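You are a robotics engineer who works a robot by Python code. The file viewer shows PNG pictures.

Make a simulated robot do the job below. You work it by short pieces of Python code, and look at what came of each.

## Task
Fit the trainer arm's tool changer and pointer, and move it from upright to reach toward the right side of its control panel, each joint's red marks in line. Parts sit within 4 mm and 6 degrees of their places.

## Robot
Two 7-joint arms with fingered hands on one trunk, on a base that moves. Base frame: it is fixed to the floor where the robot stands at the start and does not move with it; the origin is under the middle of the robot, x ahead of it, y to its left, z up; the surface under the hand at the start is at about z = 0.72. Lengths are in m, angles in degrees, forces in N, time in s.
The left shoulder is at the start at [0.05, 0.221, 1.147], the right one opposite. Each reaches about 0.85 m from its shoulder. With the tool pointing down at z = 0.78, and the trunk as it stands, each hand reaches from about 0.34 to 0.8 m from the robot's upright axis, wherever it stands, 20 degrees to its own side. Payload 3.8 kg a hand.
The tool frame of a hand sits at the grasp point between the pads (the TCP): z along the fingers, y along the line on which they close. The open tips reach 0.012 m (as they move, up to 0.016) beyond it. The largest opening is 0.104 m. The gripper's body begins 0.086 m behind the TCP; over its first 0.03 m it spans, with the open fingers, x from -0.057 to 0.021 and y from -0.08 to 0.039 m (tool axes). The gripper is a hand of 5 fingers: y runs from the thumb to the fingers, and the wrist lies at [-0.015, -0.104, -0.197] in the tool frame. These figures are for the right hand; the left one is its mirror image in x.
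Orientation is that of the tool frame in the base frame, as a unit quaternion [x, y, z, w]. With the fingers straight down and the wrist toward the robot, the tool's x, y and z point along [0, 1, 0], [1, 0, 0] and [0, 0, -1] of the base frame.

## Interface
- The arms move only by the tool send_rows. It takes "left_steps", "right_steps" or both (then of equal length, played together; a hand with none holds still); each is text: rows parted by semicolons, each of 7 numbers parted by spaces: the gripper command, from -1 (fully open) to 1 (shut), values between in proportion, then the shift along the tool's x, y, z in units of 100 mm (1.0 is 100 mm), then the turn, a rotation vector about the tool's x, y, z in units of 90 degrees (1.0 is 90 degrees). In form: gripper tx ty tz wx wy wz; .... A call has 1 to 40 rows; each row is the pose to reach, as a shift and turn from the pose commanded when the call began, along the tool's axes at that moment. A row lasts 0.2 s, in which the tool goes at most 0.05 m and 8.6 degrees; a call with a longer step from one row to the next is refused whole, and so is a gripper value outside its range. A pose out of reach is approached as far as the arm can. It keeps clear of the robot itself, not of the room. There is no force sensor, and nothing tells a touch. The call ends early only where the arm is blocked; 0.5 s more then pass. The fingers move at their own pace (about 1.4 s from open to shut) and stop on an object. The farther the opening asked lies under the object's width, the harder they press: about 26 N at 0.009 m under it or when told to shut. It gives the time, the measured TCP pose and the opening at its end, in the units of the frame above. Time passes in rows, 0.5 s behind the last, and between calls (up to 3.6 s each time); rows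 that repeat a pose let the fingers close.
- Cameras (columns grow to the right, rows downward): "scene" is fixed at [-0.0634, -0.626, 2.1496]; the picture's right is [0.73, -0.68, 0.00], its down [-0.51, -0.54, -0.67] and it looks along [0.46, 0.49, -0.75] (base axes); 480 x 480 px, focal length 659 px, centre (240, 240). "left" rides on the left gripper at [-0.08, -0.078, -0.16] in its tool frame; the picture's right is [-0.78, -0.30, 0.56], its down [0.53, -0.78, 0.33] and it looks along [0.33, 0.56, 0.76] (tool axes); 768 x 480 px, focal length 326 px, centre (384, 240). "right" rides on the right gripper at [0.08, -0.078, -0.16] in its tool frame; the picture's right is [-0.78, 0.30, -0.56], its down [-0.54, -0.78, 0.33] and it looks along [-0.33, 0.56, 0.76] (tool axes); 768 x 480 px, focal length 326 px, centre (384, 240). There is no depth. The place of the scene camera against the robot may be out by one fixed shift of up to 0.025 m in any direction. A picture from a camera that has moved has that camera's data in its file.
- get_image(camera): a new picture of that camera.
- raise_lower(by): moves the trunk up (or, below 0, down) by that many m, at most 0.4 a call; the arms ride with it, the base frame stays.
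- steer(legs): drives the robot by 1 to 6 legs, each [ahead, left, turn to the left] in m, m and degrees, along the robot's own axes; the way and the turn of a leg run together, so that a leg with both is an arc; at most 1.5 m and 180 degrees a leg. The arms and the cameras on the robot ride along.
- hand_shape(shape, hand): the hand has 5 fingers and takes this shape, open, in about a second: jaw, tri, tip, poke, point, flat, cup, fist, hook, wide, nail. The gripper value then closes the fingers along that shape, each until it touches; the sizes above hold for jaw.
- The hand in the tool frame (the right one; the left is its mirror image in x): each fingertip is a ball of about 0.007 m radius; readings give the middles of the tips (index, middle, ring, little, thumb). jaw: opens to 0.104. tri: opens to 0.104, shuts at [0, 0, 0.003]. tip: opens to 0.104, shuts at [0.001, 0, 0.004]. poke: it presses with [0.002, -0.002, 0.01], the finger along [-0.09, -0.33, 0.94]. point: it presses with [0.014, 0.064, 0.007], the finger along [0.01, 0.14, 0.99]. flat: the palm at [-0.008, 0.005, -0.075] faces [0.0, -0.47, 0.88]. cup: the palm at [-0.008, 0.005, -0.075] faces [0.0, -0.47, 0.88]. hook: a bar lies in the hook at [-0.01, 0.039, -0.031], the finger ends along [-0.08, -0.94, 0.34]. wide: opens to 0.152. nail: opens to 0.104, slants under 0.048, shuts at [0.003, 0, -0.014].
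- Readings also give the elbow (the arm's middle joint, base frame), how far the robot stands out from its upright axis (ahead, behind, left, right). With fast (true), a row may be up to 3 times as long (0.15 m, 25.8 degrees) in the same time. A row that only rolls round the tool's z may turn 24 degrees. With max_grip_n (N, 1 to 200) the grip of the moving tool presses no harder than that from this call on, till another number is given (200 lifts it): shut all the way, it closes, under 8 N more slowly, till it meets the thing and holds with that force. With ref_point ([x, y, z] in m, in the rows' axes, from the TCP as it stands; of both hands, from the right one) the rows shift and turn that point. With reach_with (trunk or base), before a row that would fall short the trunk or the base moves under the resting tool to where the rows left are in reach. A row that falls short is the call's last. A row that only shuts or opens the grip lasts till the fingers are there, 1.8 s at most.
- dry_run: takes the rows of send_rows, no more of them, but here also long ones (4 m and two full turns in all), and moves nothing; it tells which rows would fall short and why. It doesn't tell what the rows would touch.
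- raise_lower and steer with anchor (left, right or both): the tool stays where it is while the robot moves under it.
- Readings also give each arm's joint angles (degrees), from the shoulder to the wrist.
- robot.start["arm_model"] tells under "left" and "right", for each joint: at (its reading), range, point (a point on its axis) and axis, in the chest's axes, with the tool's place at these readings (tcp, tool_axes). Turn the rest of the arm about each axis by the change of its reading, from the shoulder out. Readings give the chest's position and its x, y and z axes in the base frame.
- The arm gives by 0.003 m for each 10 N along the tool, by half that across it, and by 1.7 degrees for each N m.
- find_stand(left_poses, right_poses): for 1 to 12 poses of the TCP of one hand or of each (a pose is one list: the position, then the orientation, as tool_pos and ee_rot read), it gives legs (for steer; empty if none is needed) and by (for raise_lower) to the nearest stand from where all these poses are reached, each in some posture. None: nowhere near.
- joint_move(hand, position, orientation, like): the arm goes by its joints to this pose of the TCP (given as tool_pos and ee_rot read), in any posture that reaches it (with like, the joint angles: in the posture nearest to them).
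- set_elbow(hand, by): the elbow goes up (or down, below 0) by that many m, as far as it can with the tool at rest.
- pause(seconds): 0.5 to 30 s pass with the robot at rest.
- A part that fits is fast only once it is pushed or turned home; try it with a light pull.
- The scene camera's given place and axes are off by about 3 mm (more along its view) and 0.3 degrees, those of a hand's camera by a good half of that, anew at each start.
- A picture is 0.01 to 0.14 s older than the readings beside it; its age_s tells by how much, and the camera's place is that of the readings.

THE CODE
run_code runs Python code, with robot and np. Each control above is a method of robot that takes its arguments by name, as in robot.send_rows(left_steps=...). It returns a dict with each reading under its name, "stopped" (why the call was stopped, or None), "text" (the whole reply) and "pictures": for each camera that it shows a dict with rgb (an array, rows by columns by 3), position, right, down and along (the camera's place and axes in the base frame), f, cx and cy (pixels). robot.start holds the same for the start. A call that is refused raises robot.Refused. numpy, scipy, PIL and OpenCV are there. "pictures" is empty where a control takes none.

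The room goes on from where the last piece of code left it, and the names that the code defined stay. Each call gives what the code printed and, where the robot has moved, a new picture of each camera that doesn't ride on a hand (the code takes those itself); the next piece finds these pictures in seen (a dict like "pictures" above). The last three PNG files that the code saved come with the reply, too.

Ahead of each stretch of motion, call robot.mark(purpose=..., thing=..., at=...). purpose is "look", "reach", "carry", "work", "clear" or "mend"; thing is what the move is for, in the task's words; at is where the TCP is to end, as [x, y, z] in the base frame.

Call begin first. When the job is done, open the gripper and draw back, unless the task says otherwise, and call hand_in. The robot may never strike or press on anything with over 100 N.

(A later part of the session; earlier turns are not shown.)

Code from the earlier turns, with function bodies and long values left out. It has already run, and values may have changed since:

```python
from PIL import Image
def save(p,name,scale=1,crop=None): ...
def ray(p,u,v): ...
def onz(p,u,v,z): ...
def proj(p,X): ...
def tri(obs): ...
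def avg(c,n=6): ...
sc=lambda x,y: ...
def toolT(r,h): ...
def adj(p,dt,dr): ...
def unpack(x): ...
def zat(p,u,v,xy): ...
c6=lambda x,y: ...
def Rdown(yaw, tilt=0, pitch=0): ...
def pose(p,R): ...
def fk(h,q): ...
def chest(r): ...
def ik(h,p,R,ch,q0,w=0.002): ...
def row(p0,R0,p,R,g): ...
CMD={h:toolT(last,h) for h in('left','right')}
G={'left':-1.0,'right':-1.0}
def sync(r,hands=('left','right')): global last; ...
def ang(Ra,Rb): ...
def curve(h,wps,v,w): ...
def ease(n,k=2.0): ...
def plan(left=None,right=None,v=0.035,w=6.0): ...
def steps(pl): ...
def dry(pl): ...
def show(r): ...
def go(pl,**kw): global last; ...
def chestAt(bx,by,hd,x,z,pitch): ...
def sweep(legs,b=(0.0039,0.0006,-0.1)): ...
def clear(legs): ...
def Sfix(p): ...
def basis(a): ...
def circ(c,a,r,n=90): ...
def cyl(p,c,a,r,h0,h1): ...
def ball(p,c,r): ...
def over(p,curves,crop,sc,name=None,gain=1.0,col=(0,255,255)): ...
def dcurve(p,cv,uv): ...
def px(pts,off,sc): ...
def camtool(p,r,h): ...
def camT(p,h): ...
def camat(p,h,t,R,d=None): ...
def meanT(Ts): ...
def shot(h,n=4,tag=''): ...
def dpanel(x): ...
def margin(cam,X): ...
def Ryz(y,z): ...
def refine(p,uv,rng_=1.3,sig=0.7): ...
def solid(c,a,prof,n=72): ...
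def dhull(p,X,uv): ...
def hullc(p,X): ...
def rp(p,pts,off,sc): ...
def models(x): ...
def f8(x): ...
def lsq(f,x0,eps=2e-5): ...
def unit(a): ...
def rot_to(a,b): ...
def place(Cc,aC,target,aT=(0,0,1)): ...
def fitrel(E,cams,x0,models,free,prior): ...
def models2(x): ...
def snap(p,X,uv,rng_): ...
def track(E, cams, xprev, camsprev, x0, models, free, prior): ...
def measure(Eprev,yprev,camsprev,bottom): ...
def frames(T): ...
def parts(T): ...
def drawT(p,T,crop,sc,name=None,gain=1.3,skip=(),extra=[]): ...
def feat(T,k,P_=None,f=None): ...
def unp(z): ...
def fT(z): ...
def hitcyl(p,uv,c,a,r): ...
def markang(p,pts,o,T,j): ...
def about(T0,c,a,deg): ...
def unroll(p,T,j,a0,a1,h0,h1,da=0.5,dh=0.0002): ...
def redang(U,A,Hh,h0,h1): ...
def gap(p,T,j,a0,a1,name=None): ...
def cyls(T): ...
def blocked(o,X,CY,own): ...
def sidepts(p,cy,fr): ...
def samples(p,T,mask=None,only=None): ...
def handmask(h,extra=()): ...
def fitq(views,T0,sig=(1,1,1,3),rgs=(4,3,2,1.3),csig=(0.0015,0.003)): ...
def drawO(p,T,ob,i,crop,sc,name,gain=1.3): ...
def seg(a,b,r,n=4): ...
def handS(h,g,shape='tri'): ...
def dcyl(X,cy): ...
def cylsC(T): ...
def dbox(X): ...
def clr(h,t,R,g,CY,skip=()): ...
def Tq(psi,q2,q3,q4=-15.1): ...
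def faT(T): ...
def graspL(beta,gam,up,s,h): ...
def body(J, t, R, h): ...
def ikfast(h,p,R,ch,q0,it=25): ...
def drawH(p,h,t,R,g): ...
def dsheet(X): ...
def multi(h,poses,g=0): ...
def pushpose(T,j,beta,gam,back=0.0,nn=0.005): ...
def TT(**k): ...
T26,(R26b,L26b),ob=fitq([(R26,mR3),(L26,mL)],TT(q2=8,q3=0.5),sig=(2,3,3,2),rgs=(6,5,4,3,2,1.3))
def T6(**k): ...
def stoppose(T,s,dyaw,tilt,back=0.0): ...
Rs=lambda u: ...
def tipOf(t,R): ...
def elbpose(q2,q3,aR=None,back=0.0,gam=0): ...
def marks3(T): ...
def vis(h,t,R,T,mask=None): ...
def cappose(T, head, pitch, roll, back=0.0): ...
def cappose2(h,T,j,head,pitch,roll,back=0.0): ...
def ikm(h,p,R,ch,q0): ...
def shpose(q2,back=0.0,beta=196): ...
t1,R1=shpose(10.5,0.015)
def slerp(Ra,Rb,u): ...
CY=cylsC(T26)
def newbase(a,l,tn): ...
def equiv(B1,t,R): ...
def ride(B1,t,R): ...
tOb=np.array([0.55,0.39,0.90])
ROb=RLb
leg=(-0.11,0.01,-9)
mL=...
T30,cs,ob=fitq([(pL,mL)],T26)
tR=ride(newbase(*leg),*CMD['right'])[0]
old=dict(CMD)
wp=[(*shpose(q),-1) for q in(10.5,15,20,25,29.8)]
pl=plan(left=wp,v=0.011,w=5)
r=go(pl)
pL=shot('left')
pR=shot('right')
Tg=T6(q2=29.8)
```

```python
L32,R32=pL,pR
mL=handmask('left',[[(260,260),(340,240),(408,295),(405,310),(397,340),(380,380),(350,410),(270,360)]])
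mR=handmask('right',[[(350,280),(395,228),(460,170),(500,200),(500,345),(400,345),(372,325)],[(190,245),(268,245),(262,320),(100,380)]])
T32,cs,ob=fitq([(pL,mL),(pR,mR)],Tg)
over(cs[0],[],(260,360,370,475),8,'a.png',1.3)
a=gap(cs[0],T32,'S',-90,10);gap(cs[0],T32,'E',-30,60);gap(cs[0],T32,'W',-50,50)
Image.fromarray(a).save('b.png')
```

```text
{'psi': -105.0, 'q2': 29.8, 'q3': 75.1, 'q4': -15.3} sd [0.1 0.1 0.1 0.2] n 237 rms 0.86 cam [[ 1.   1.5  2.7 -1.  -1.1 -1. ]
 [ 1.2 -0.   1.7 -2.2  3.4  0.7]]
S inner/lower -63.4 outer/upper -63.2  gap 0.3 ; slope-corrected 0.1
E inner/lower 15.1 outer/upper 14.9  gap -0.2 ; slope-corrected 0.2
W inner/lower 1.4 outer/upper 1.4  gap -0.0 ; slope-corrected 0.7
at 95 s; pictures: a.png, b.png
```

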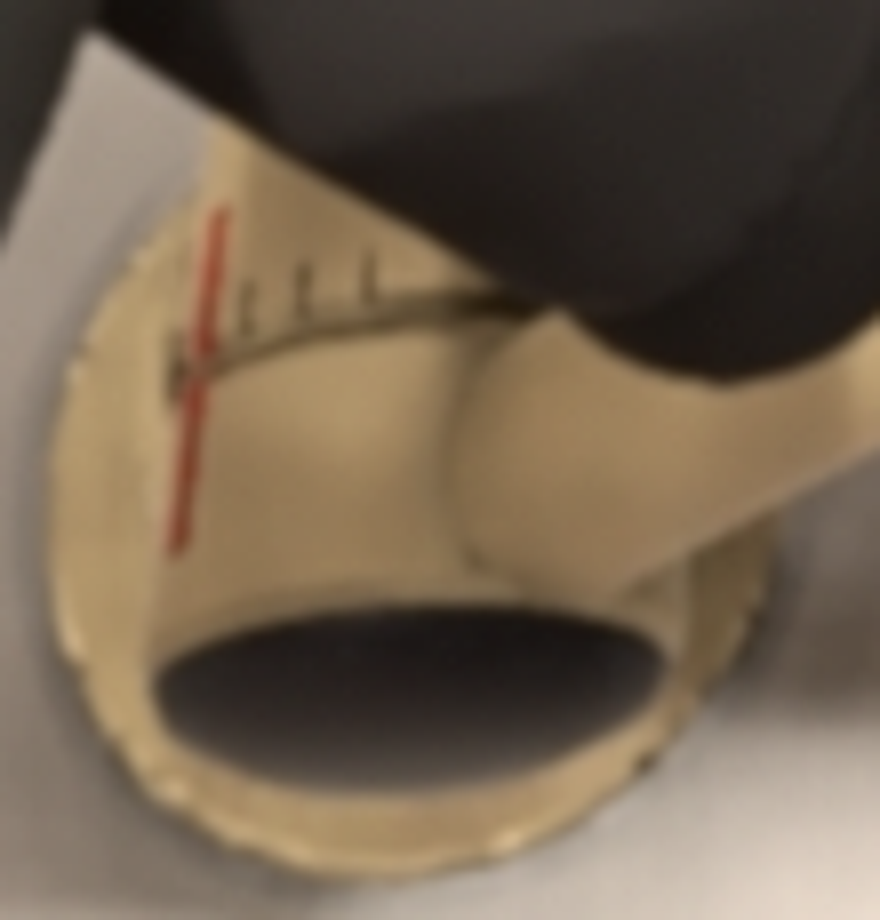

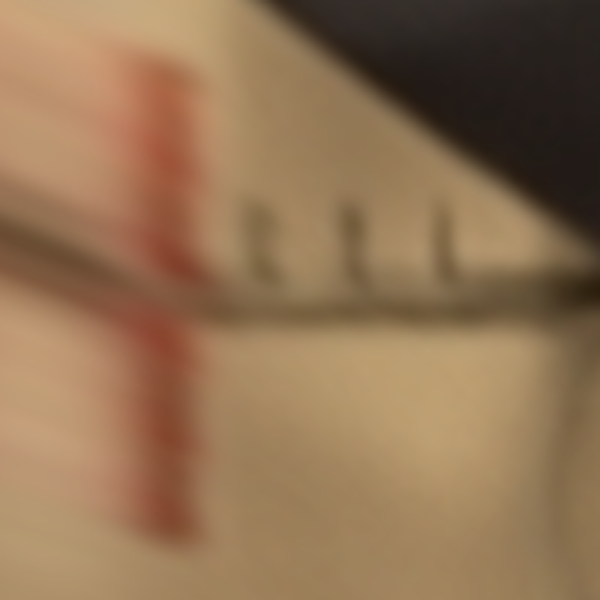

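```python
T26.update({k:T32[k] for k in ('psi','q2','q3','q4')})
def bpose(psi,back=0.0): return cappose(T6(psi=psi),psi+115,20,60,back)
tp,Rp=bpose(T26['psi'],0.015)
robot.mark(purpose='reach',thing="trainer arm's base joint (outer cap of the wrist housing)",at=[float(x) for x in tp])
r=robot.hand_shape(shape='poke',hand='right');last=r;G['right']=-1;show(r);print(r['right_fingertips'])
f=frames(T26);t0,R0=CMD['left'];tr0,Rr0=CMD['right']
wl=[(t0-f['u'](120)*0.03,slerp(R0,ROb,0.12),-1),(t0+[-0.012,0.085,0.0],slerp(R0,ROb,0.6),-1),(tOb,ROb,-1)]
wr=[((tr0+tp)/2+[-0.006,0,0],slerp(Rr0,Rp,0.55),-1),(tp,Rp,-1)]
pl=plan(left=wl,right=wr,v=0.03,w=6.5);dry(pl)
CY=cylsC(T26)
for a,b in zip(pl['left'],pl['right']): print(a[0],'%.3f %s'%clr('left',a[0],a[1],0,CY),b[0],'%.3f %s'%clr('right',b[0],b[1],0,CY))
print(multi('right',[(tp,Rp)]+[bpose(p) for p in(-105,-90,-75,-60,-45,-42)],-1))
```

```text
left [0.5915 0.2448 0.9409] err mm [-0.8 -0.3 -0.1] deg [-0.2  0.2  0.1] gap 0.0001 q [41.5, 9.6, -46.4, 59.4, 85.7, -38.9, -5.4] elbow [0.1484, 0.4374, 1.0964]
right [0.4701 0.1476 0.8937] err mm [-0.3  0.   0.2] deg [-0.   0.1 -0.2] gap 0.0001 q [38.4, 40.4, -111.7, 93.3, 118.6, 91.9, 43.6] elbow [0.3362, -0.1758, 1.1088]
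stopped None base [0.0432, 0.1277, 23.0] chest [0.0232, 0.1156, 1.3058] [0.921, 0.389, -0.0189] t 97.0
[[0.0029, 0.0022, 0.0043], [-0.0095, -0.0032, -0.0447], [-0.0245, -0.0068, -0.0515], [-0.0388, -0.0096, -0.0548], [0.0102, 0.0008, -0.0384]]
[12, 12] every row is in reach
left fingertips at the last pose, as now bent (base frame): [[0.55, 0.385, 0.9], [0.526, 0.427, 0.918], [0.522, 0.443, 0.91], [0.52, 0.456, 0.904], [0.526, 0.413, 0.925]]
right fingertips at the last pose, as now bent (base frame): [[0.498, 0.132, 0.898], [0.448, 0.134, 0.891], [0.44, 0.13, 0.876], [0.434, 0.124, 0.864], [0.456, 0.14, 0.909]]
[0.5939 0.2486 0.9441] 0.003 el1 [0.4704 0.1473 0.8935] 0.029 wr2
[0.5976 0.2594 0.9525] 0.016 el1 [0.4706 0.1463 0.8937] 0.030 wr2
[0.5989 0.2743 0.9558] 0.031 el1 [0.4713 0.145  0.8938] 0.030 wr2
[0.5956 0.2905 0.9535] 0.043 el2 [0.4722 0.1435 0.894 ] 0.031 wr2
[0.5898 0.3072 0.949 ] 0.056 el2 [0.4735 0.1421 0.8942] 0.032 wr2
[0.5831 0.3232 0.9435] 0.068 el2 [0.4749 0.1405 0.8944] 0.030 wr2
[0.5772 0.3379 0.9377] 0.080 el2 [0.4767 0.1389 0.8946] 0.028 wr2
[0.571  0.3519 0.9304] 0.090 up [0.4796 0.1373 0.8948] 0.025 wr2
[0.5644 0.3653 0.9215] 0.097 sh2 [0.4834 0.1356 0.895 ] 0.022 wr2
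[0.5574 0.378  0.9113] 0.096 sh2 [0.488  0.1338 0.8952] 0.018 wr2
[0.5519 0.3871 0.9029] 0.096 sh2 [0.4918 0.1324 0.8954] 0.014 wr2
[0.55 0.39 0.9 ] 0.097 sh2 [0.493  0.1319 0.8954] 0.013 wr2
every row is in reach
at 97 s; pictures: scene
```

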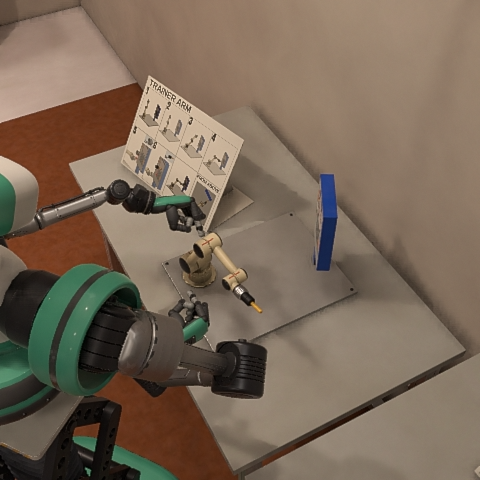

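```python
pL=shot('left');pR=shot('right');L33,R33=pL,pR
Tg=T6(psi=-93)
drawT(pL,Tg,(0,0,768,480),2,'a.png');drawT(pR,Tg,(0,0,768,480),2,'b.png')
```

```text
at 97 s; pictures: a.png, b.png
```

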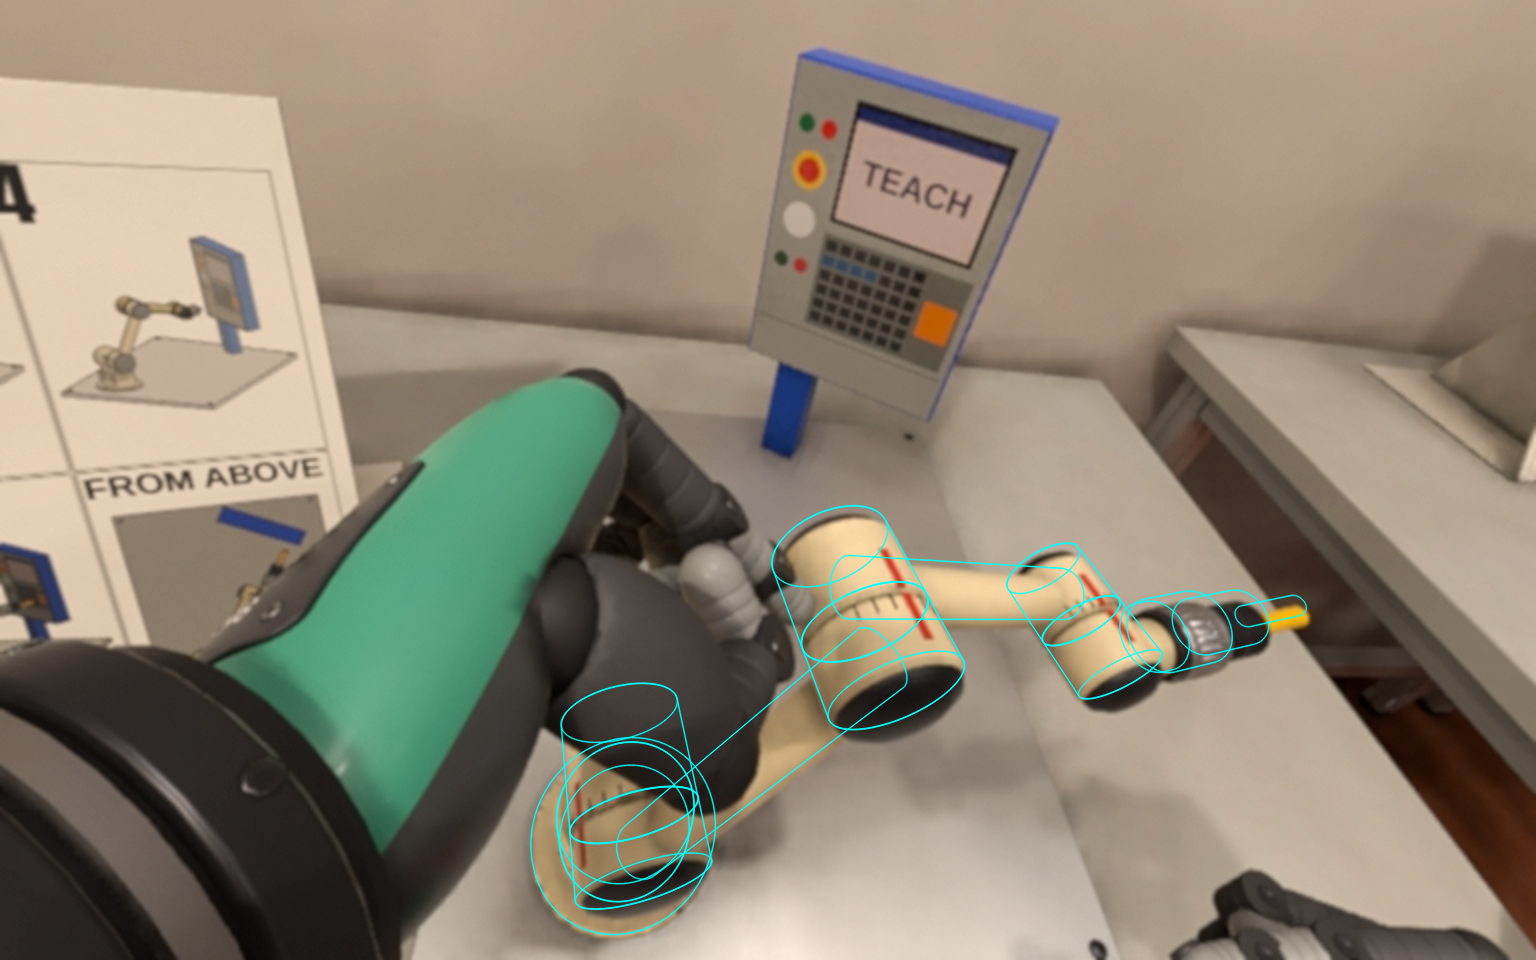

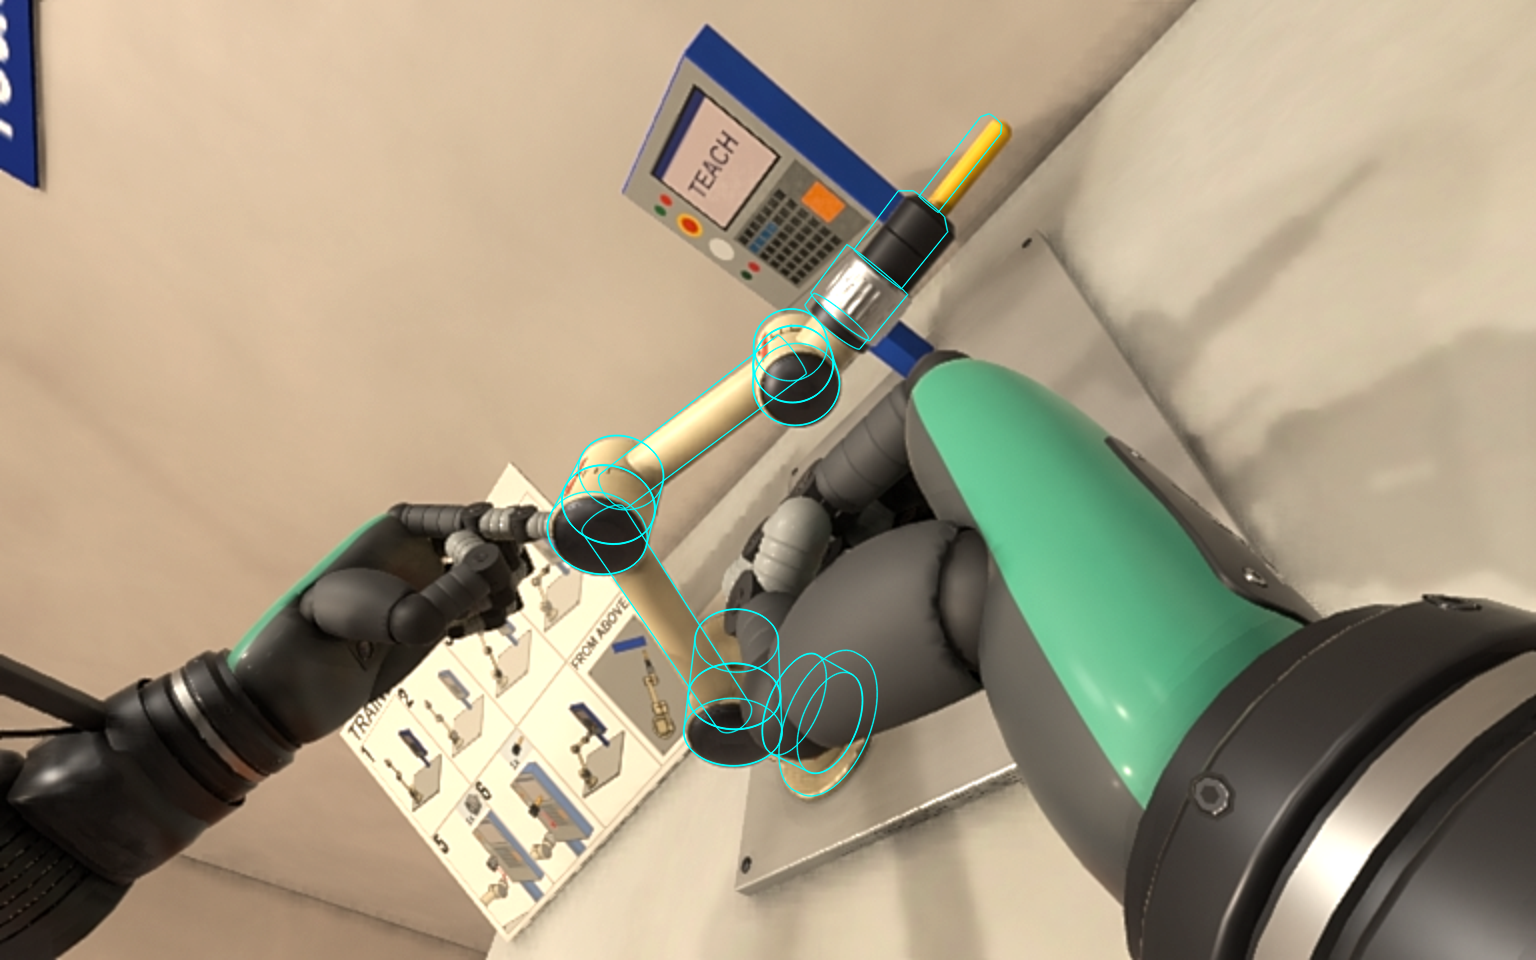

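```python
mR=handmask('right',[[(358,290),(375,260),(460,170),(500,200),(500,345),(400,380),(375,350)],[(190,245),(274,245),(262,320),(100,380)]])
T33,cs,ob=fitq([(pL,mL),(pR,mR)],T6(psi=-93.3,q3=75.8),rgs=(6,4,3,2,1.3))
drawT(cs[1],T33,(250,40,530,400),4,'a.png')
a=gap(cs[0],T33,'S',-90,10);b=gap(cs[0],T33,'E',-30,60);c=gap(cs[0],T33,'W',-50,50)
over(cs[0],[],(260,240,680,475),3,'b.png',1.2)
over(cs[1],[],(360,45,520,225),6,'c.png',1.1)
```

```text
{'psi': -93.5, 'q2': 30.0, 'q3': 75.4, 'q4': -15.4} sd [0.1 0.1 0.1 0.2] n 249 rms 0.82 cam [[ 1.6  0.2  1.8  1.8  0.7 -0.7]
 [ 1.1  0.3  1.1 -2.6  0.2  0.6]]
S inner/lower -60.1 outer/upper -60.1  gap -0.0 ; slope-corrected -0.3
E inner/lower 16.0 outer/upper 15.7  gap -0.3 ; slope-corrected -0.0
W inner/lower 0.4 outer/upper 0.5  gap 0.1 ; slope-corrected 0.5
at 97 s; pictures: a.png, b.png, c.png
```

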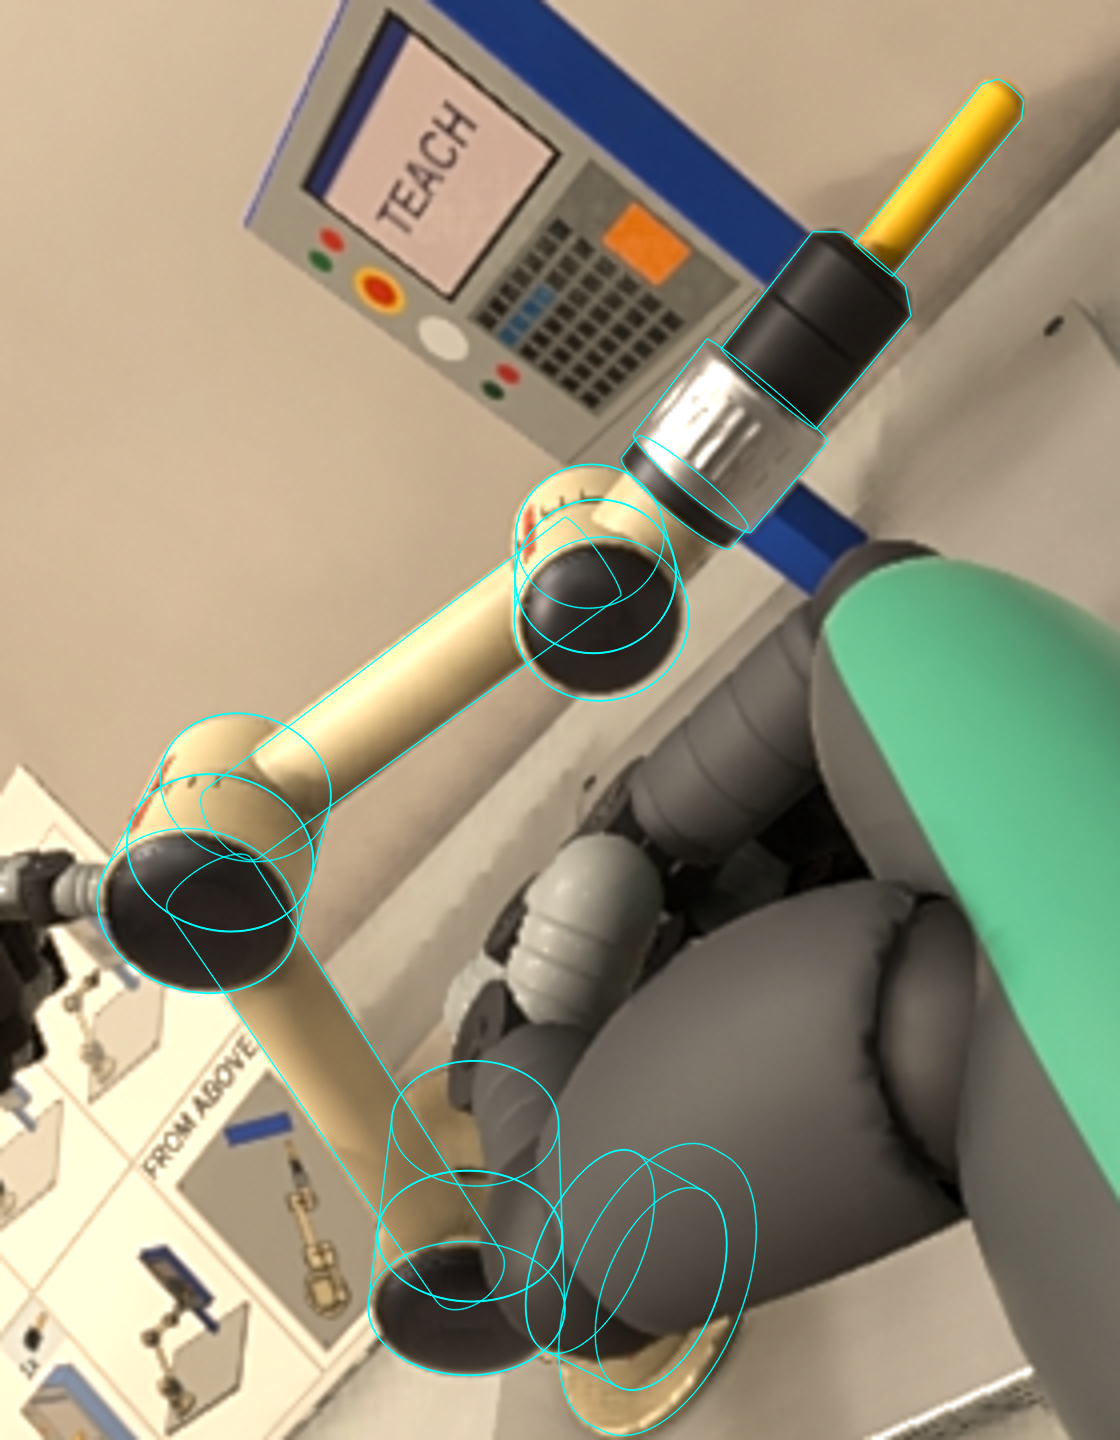

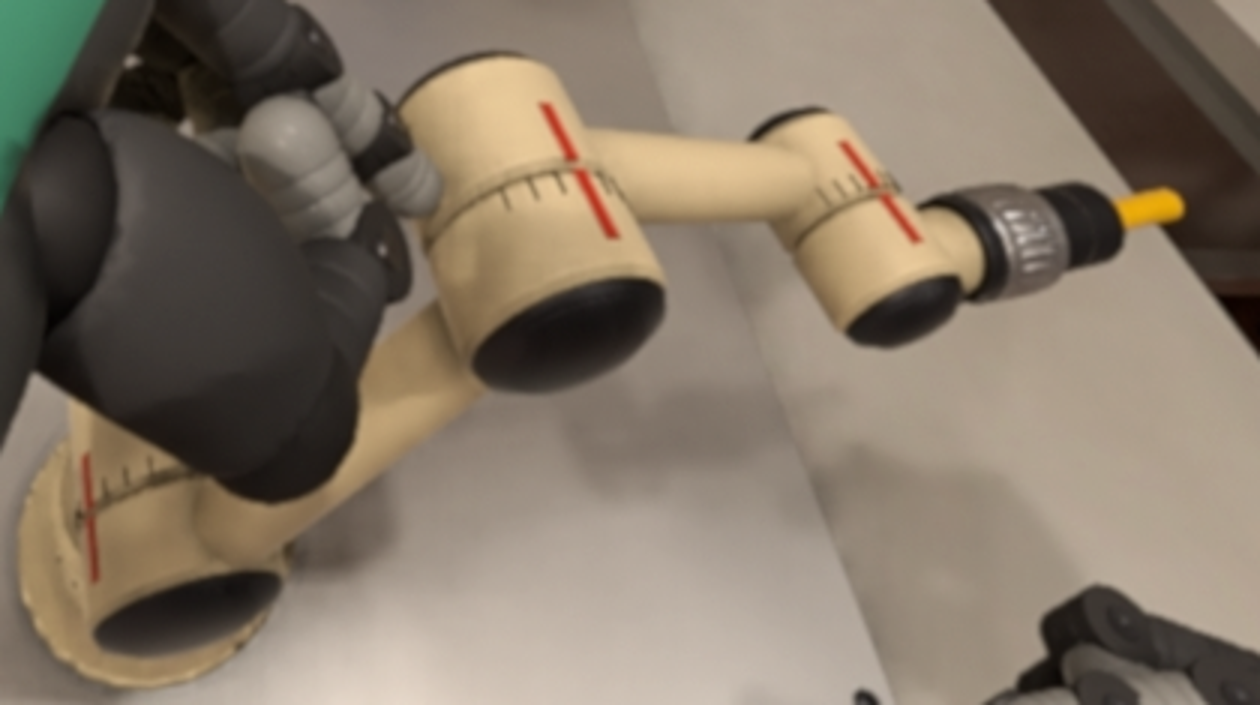

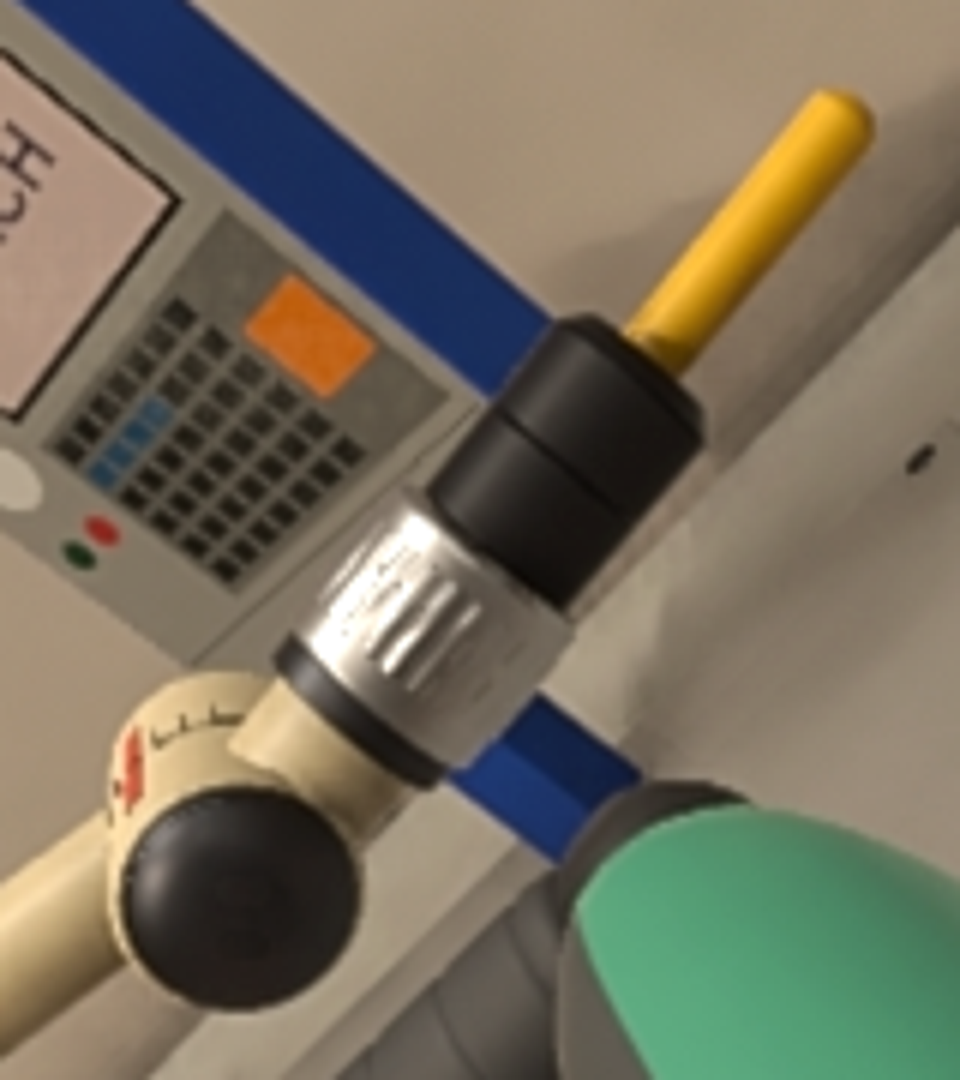

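```python
T26.update({k:T33[k] for k in ('psi','q2','q3','q4')});T26['q3']=75.2
TIPr=np.array([0.0028,0.0018,0.0041])
def bpose(psi,back=0.0): return cappose(T6(psi=psi),psi+113,20,60,back)
tp,Rp=bpose(T26['psi'],0.012)
f=frames(T26);t0,R0=CMD['left'];tr0,Rr0=CMD['right']
wl=[(t0-f['u'](115)*0.03,slerp(R0,ROb,0.12),-1),(t0+[-0.014,0.085,0.0],slerp(R0,ROb,0.6),-1),(tOb,ROb,-1)]
wr=[((tr0+tp)/2+[-0.004,0,0],slerp(Rr0,Rp,0.55),-1),(tp,Rp,-1)]
pl=plan(left=wl,right=wr,v=0.03,w=6.5)
CY=cylsC(T26)
cl=[(clr('left',a[0],a[1],0,CY)[0],clr('right',b[0],b[1],0,CY)[0]) for a,b in zip(pl['left'],pl['right'])];print(np.round(cl,3).T)
txt=robot.dry_run(**steps(pl))['text'];print(txt[:200])
assert 'every row is in reach' in txt and min(c[1] for c in cl)>0.008
robot.mark(purpose='reach',thing="trainer arm's base joint (outer cap of the wrist housing)",at=[float(x) for x in tp])
r=go(pl);print(r['right_fingertips'])
pL=shot('left');pR=shot('right');L34,R34=pL,pR
drawT(pL,T26,(0,0,768,480),2,'a.png');drawT(pR,T26,(0,0,768,480),2,'b.png')
```

```text
[[0.007 0.021 0.037 0.053 0.068 0.083 0.095 0.102 0.102 0.102 0.102]
 [0.063 0.061 0.059 0.054 0.048 0.042 0.035 0.028 0.019 0.013 0.011]]
every row is in reach
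left fingertips at the last pose, as now bent (base frame): [[0.55, 0.385, 0.9], [0.526, 0.427, 0.918], [0.522, 0.443, 0.91], [0.52, 0.456, 0.904], [0.526, 0.413, 0.925]]
right f
left [0.5484 0.3874 0.8985] err mm [-1.6 -2.6 -1.5] deg [ 0.  -0.1 -0.2] gap 0.0001 q [20.8, 13.8, -19.9, 63.0, 108.8, -36.5, -52.5] elbow [0.0636, 0.4404, 1.0426]
right [0.5294 0.1127 0.8933] err mm [ 1.1  1.8 -0.5] deg [ 0.2 -0.  -0. ] gap 0.0001 q [20.0, 17.1, -72.8, 67.0, 113.1, 111.5, -1.8] elbow [0.2608, -0.0888, 1.0332]
stopped None base [0.0432, 0.1278, 23.0] chest [0.022, 0.1151, 1.3042] [0.921, 0.389, -0.019] t 100.4
[[0.002, -0.0015, 0.0033], [-0.0099, -0.0045, -0.0468], [-0.0245, -0.0067, -0.0553], [-0.0367, -0.0081, -0.0608], [0.0065, -0.0034, -0.0404]]
at 100 s; pictures: scene, a.png, b.png
```

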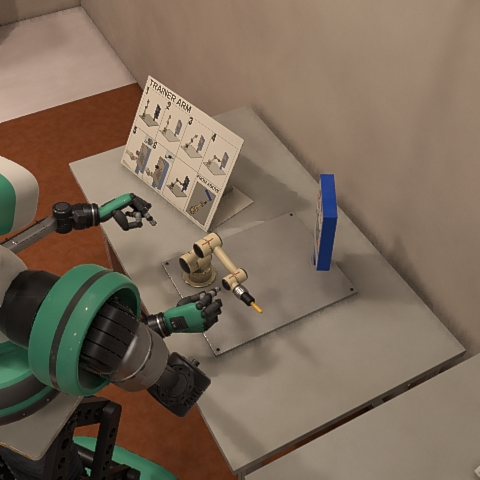

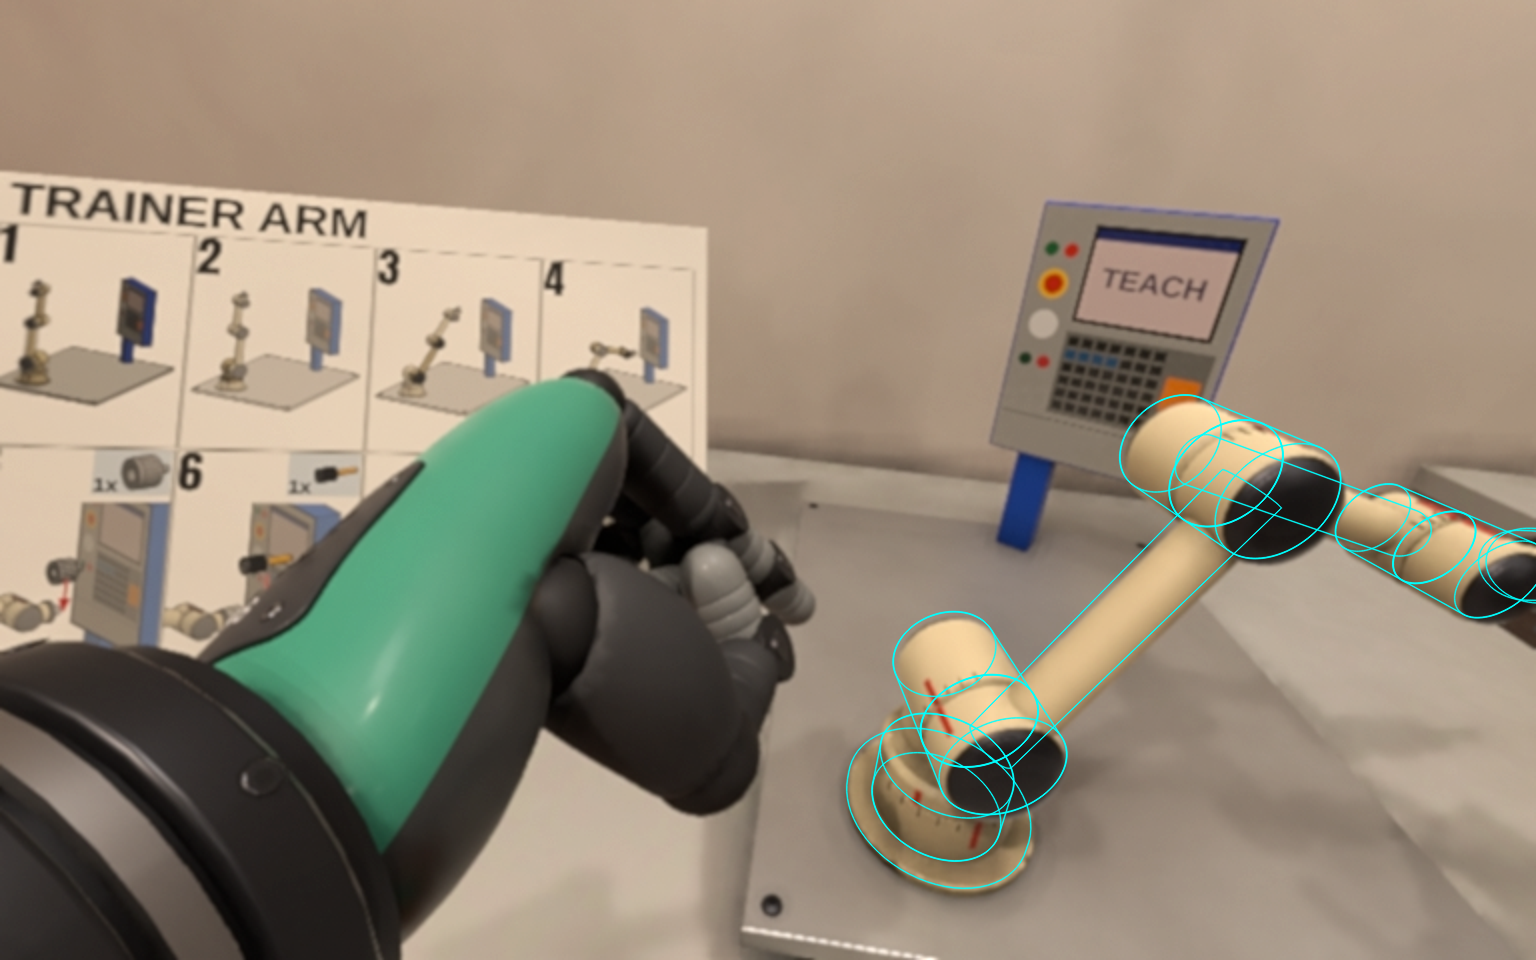

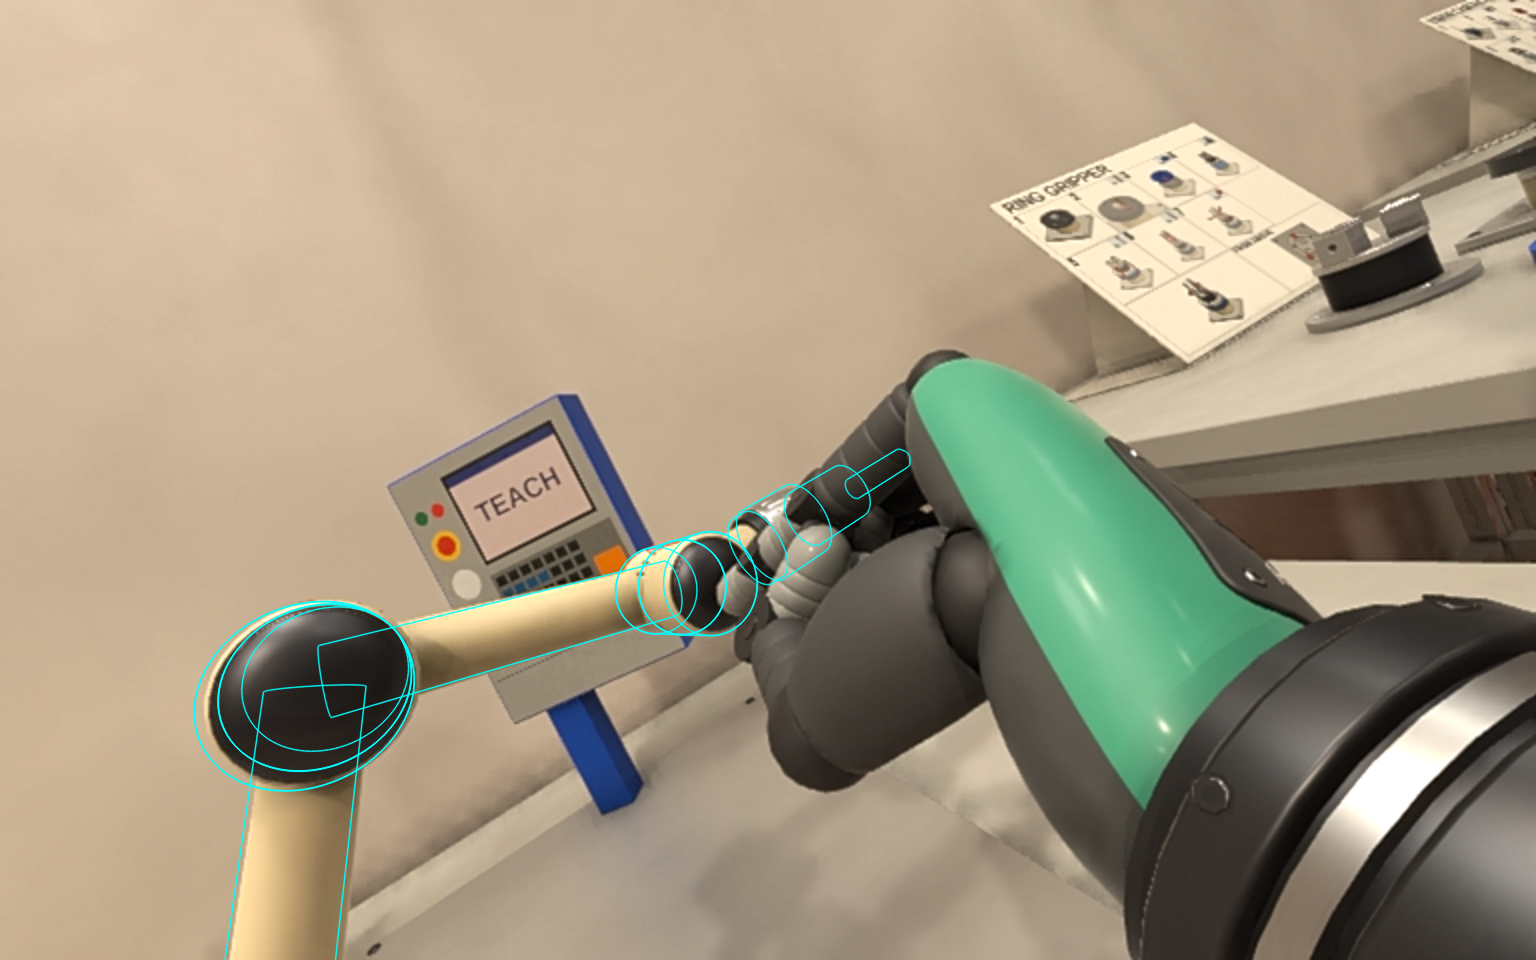

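```python
mL=handmask('left',[[(260,260),(340,240),(408,295),(405,310),(397,340),(380,380),(350,410),(270,360)]])
mR=handmask('right',[[(358,290),(385,260),(460,170),(500,200),(500,345),(410,400),(365,330)]])
T34,cs,ob=fitq([(pL,mL),(pR,mR)],T26)
a=gap(cs[0],T34,'B',100,210);gap(cs[0],T34,'S',-100,-10)
Image.fromarray(a).save('b.png');over(cs[0],[],(410,295,550,455),6,'a.png',1.3)
tipR=np.array(last['right_fingertips'][0]);f=frames(T34)
tt,RR=pR['T'];X=tt+RR@tipR;print('tip rel W (d,n,z) by reading',np.round([(X-f['W'])@v for v in(f['d'],f['n'],f['z'])],4))
# via fitted camera
Qc=np.array([cs[1][k] for k in('right','down','along')]).T@np.array([pR[k] for k in('right','down','along')]);X2=cs[1]['position']+Qc@(X-pR['position'])
print('via camera',np.round([(X2-f['W'])@v for v in(f['d'],f['n'],f['z'])],4))
drawT(cs[1],T34,(290,230,430,340),8,'c.png',extra=[ball(cs[1],X2,0.007)] if True else [])
```

```text
{'psi': -93.4, 'q2': 30.2, 'q3': 75.1, 'q4': -10.4} sd [0.2 0.2 0.1 0.6] n 212 rms 1.01 cam [[ 1.2  0.3  2.8  0.   3.9  2.6]
 [-0.2  0.3  0.8  5.4  2.6 -1.2]]
B inner/lower 184.2 outer/upper 137.0  gap -47.2 ; slope-corrected -8.8
S inner/lower -60.1 outer/upper -59.9  gap 0.2 ; slope-corrected -0.2
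tip rel W (d,n,z) by reading [-0.0049  0.0678 -0.0023]
via camera [-0.0052  0.0683 -0.0025]
Traceback (most recent call last):
  File "code98", line 11, in <module>
    drawT(cs[1],T34,(290,230,430,340),8,'c.png',extra=[ball(cs[1],X2,0.007)] if True else [])
    ~~~~~^^^^^^^^^^^^^^^^^^^^^^^^^^^^^^^^^^^^^^^^^^^^^^^^^^^^^^^^^^^^^^^^^^^^^^^^^^^^^^^^^^^^
  File "code49", line 31, in drawT
    return over(p,cv+extra,crop,sc,name,gain)
  File "code18", line 17, in over
    if len(uv)==1: cv2.circle(im,tuple(np.round(uv[0]).astype(int)),3,(255,0,255),-1)
                   ~~~~~~~~~~^^^^^^^^^^^^^^^^^^^^^^^^^^^^^^^^^^^^^^^^^^^^^^^^^^^^^^^^
cv2.error: OpenCV(4.12.0) :-1: error: (-5:Bad argument) in function 'circle'
> Overload resolution failed:
>  - Can't parse 'center'. Expected sequence length 2, got 90
>  - Can't parse 'center'. Expected sequence length 2, got 90
at 100 s; pictures: b.png, a.png
```

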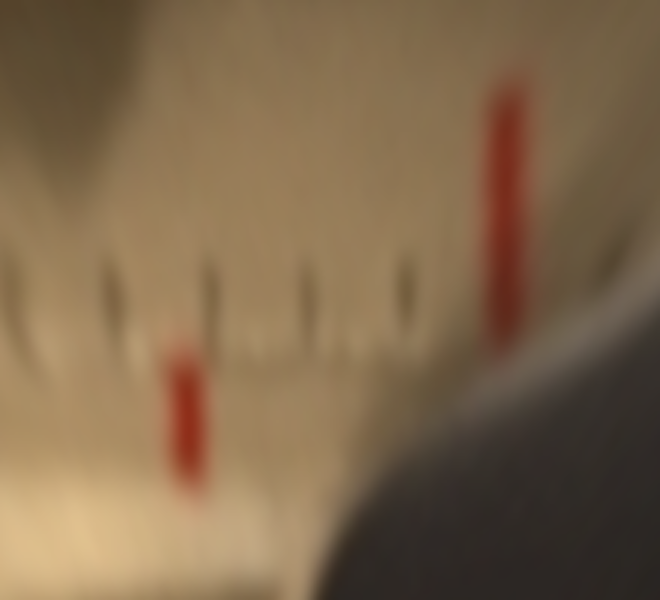

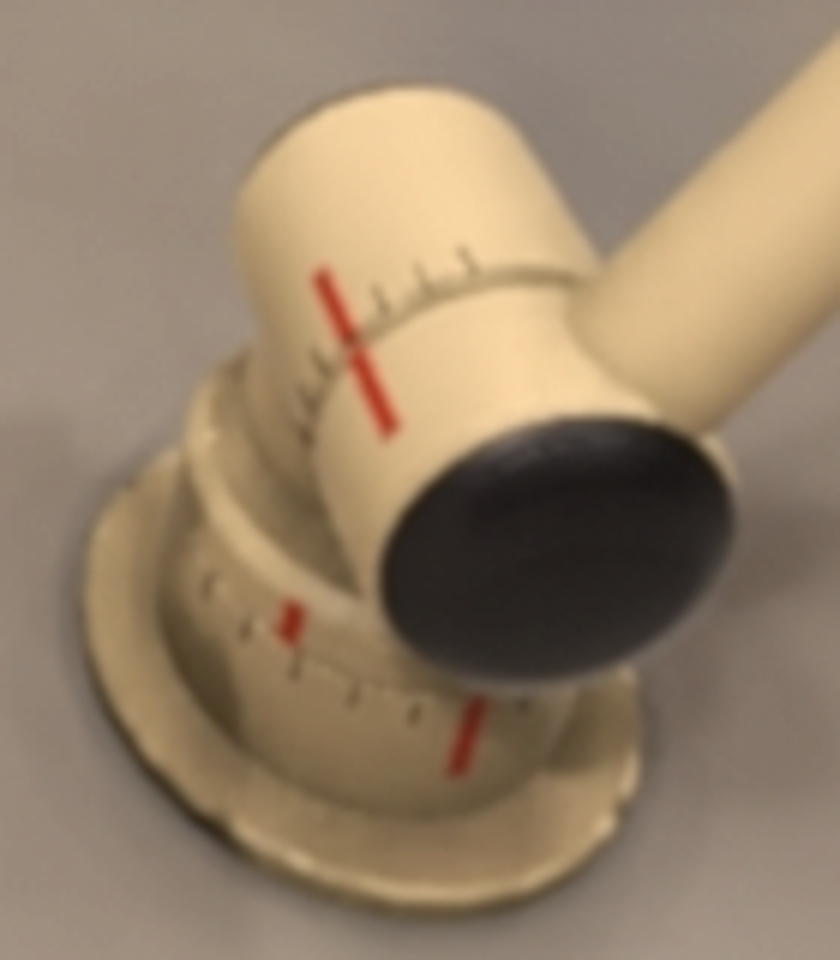

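```python
T26['psi']=-93.4
TIPr=np.array([0.002,-0.0012,0.0033]);CAPN=0.050;OFFr=np.array([-0.0008,-0.0014,0.0008])
def bpose(psi,back=0.0):
    t,R=cappose(T6(psi=psi),psi+113,20,60,back);return t+OFFr,R
wr=[(*bpose(-93.4,0.003),-1)]+[(*bpose(p),-1) for p in np.linspace(-90,-46,9)]
pl=plan(right=wr,v=0.016,w=5.0)
txt=robot.dry_run(**steps(pl))['text'];print(len(pl['right']),txt[:100])
S0=frames(T26)['S']
for t,R,g in pl['right']:
    X=t+R@TIPr;v=X-S0;rad=np.hypot(v[0],v[1]);P_,rr=handS('right',0)
    print(np.round(X,4),'rad %.4f az %.1f panel %.3f'%(rad,np.degrees(np.arctan2(v[1],v[0])),(dbox(P_@R.T+t)-rr).min()))
print('tip-panel',[round(float(dbox((frames(T6(psi=p))['F']+0.083*frames(T6(psi=p))['u3'])[None])[0]),4) for p in(-60,-52,-48,-45,-40,-35)])
assert 'every row is in reach' in txt
robot.mark(purpose='work',thing="trainer arm's base joint",at=[float(x) for x in wr[-1][0]])
r=go(pl);print(r['right_fingertips'])
pL=shot('left');pR=shot('right');L35,R35=pL,pR;Tg=T6(psi=-46.5)
drawT(pL,Tg,(0,0,768,480),2,'a.png');drawT(pR,Tg,(0,0,768,480),2,'b.png')
```

```text
12 every row is in reach
right fingertips at the last pose, as now bent (base frame): [[0.691, 0.116, 0
[0.5349 0.1114 0.8964] rad 0.1871 az -113.8 panel 0.255
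[0.5463 0.1071 0.8975] rad 0.1868 az -110.0 panel 0.243
[0.5622 0.1027 0.8975] rad 0.1862 az -105.0 panel 0.225
[0.5783 0.0991 0.8975] rad 0.1863 az -99.9 panel 0.208
[0.5946 0.0971 0.8975] rad 0.1862 az -94.8 panel 0.191
[0.6111 0.0967 0.8975] rad 0.1860 az -89.8 panel 0.174
[0.6275 0.0973 0.8975] rad 0.1861 az -84.7 panel 0.158
[0.6438 0.0997 0.8975] rad 0.1860 az -79.6 panel 0.140
[0.6598 0.1035 0.8975] rad 0.1859 az -74.5 panel 0.119
[0.6754 0.1087 0.8975] rad 0.1858 az -69.5 panel 0.098
[0.6868 0.1135 0.8975] rad 0.1857 az -65.7 panel 0.083
[0.6906 0.1152 0.8975] rad 0.1856 az -64.4 panel 0.079
tip-panel [0.0645, 0.0272, 0.0178, 0.0157, 0.0138, 0.0142]
left [0.5484 0.3875 0.8985] err mm [-1.6 -2.5 -1.5] deg [ 0.  -0.1 -0.2] gap 0.0001 q [20.8, 13.7, -19.8, 62.9, 108.9, -36.6, -52.6] elbow [0.0643, 0.4333, 1.0466]
right [0.6902 0.1115 0.8971] err mm [0.  0.2 0.3] deg [-0.2  0.1 -0.2] gap 0.0001 q [33.3, 33.9, -77.2, 51.4, 89.8, 63.1, 39.9] elbow [0.3296, -0.1431, 1.0903]
stopped None base [0.0432, 0.1277, 23.0] chest [0.0231, 0.1148, 1.3043] [0.921, 0.389, -0.0187] t 103.3
[[0.002, 0.0014, 0.0039], [-0.0099, -0.0045, -0.0468], [-0.0245, -0.0067, -0.0553], [-0.0367, -0.0081, -0.0608], [0.0065, -0.0034, -0.0404]]
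at 103 s; pictures: scene, a.png, b.png
```

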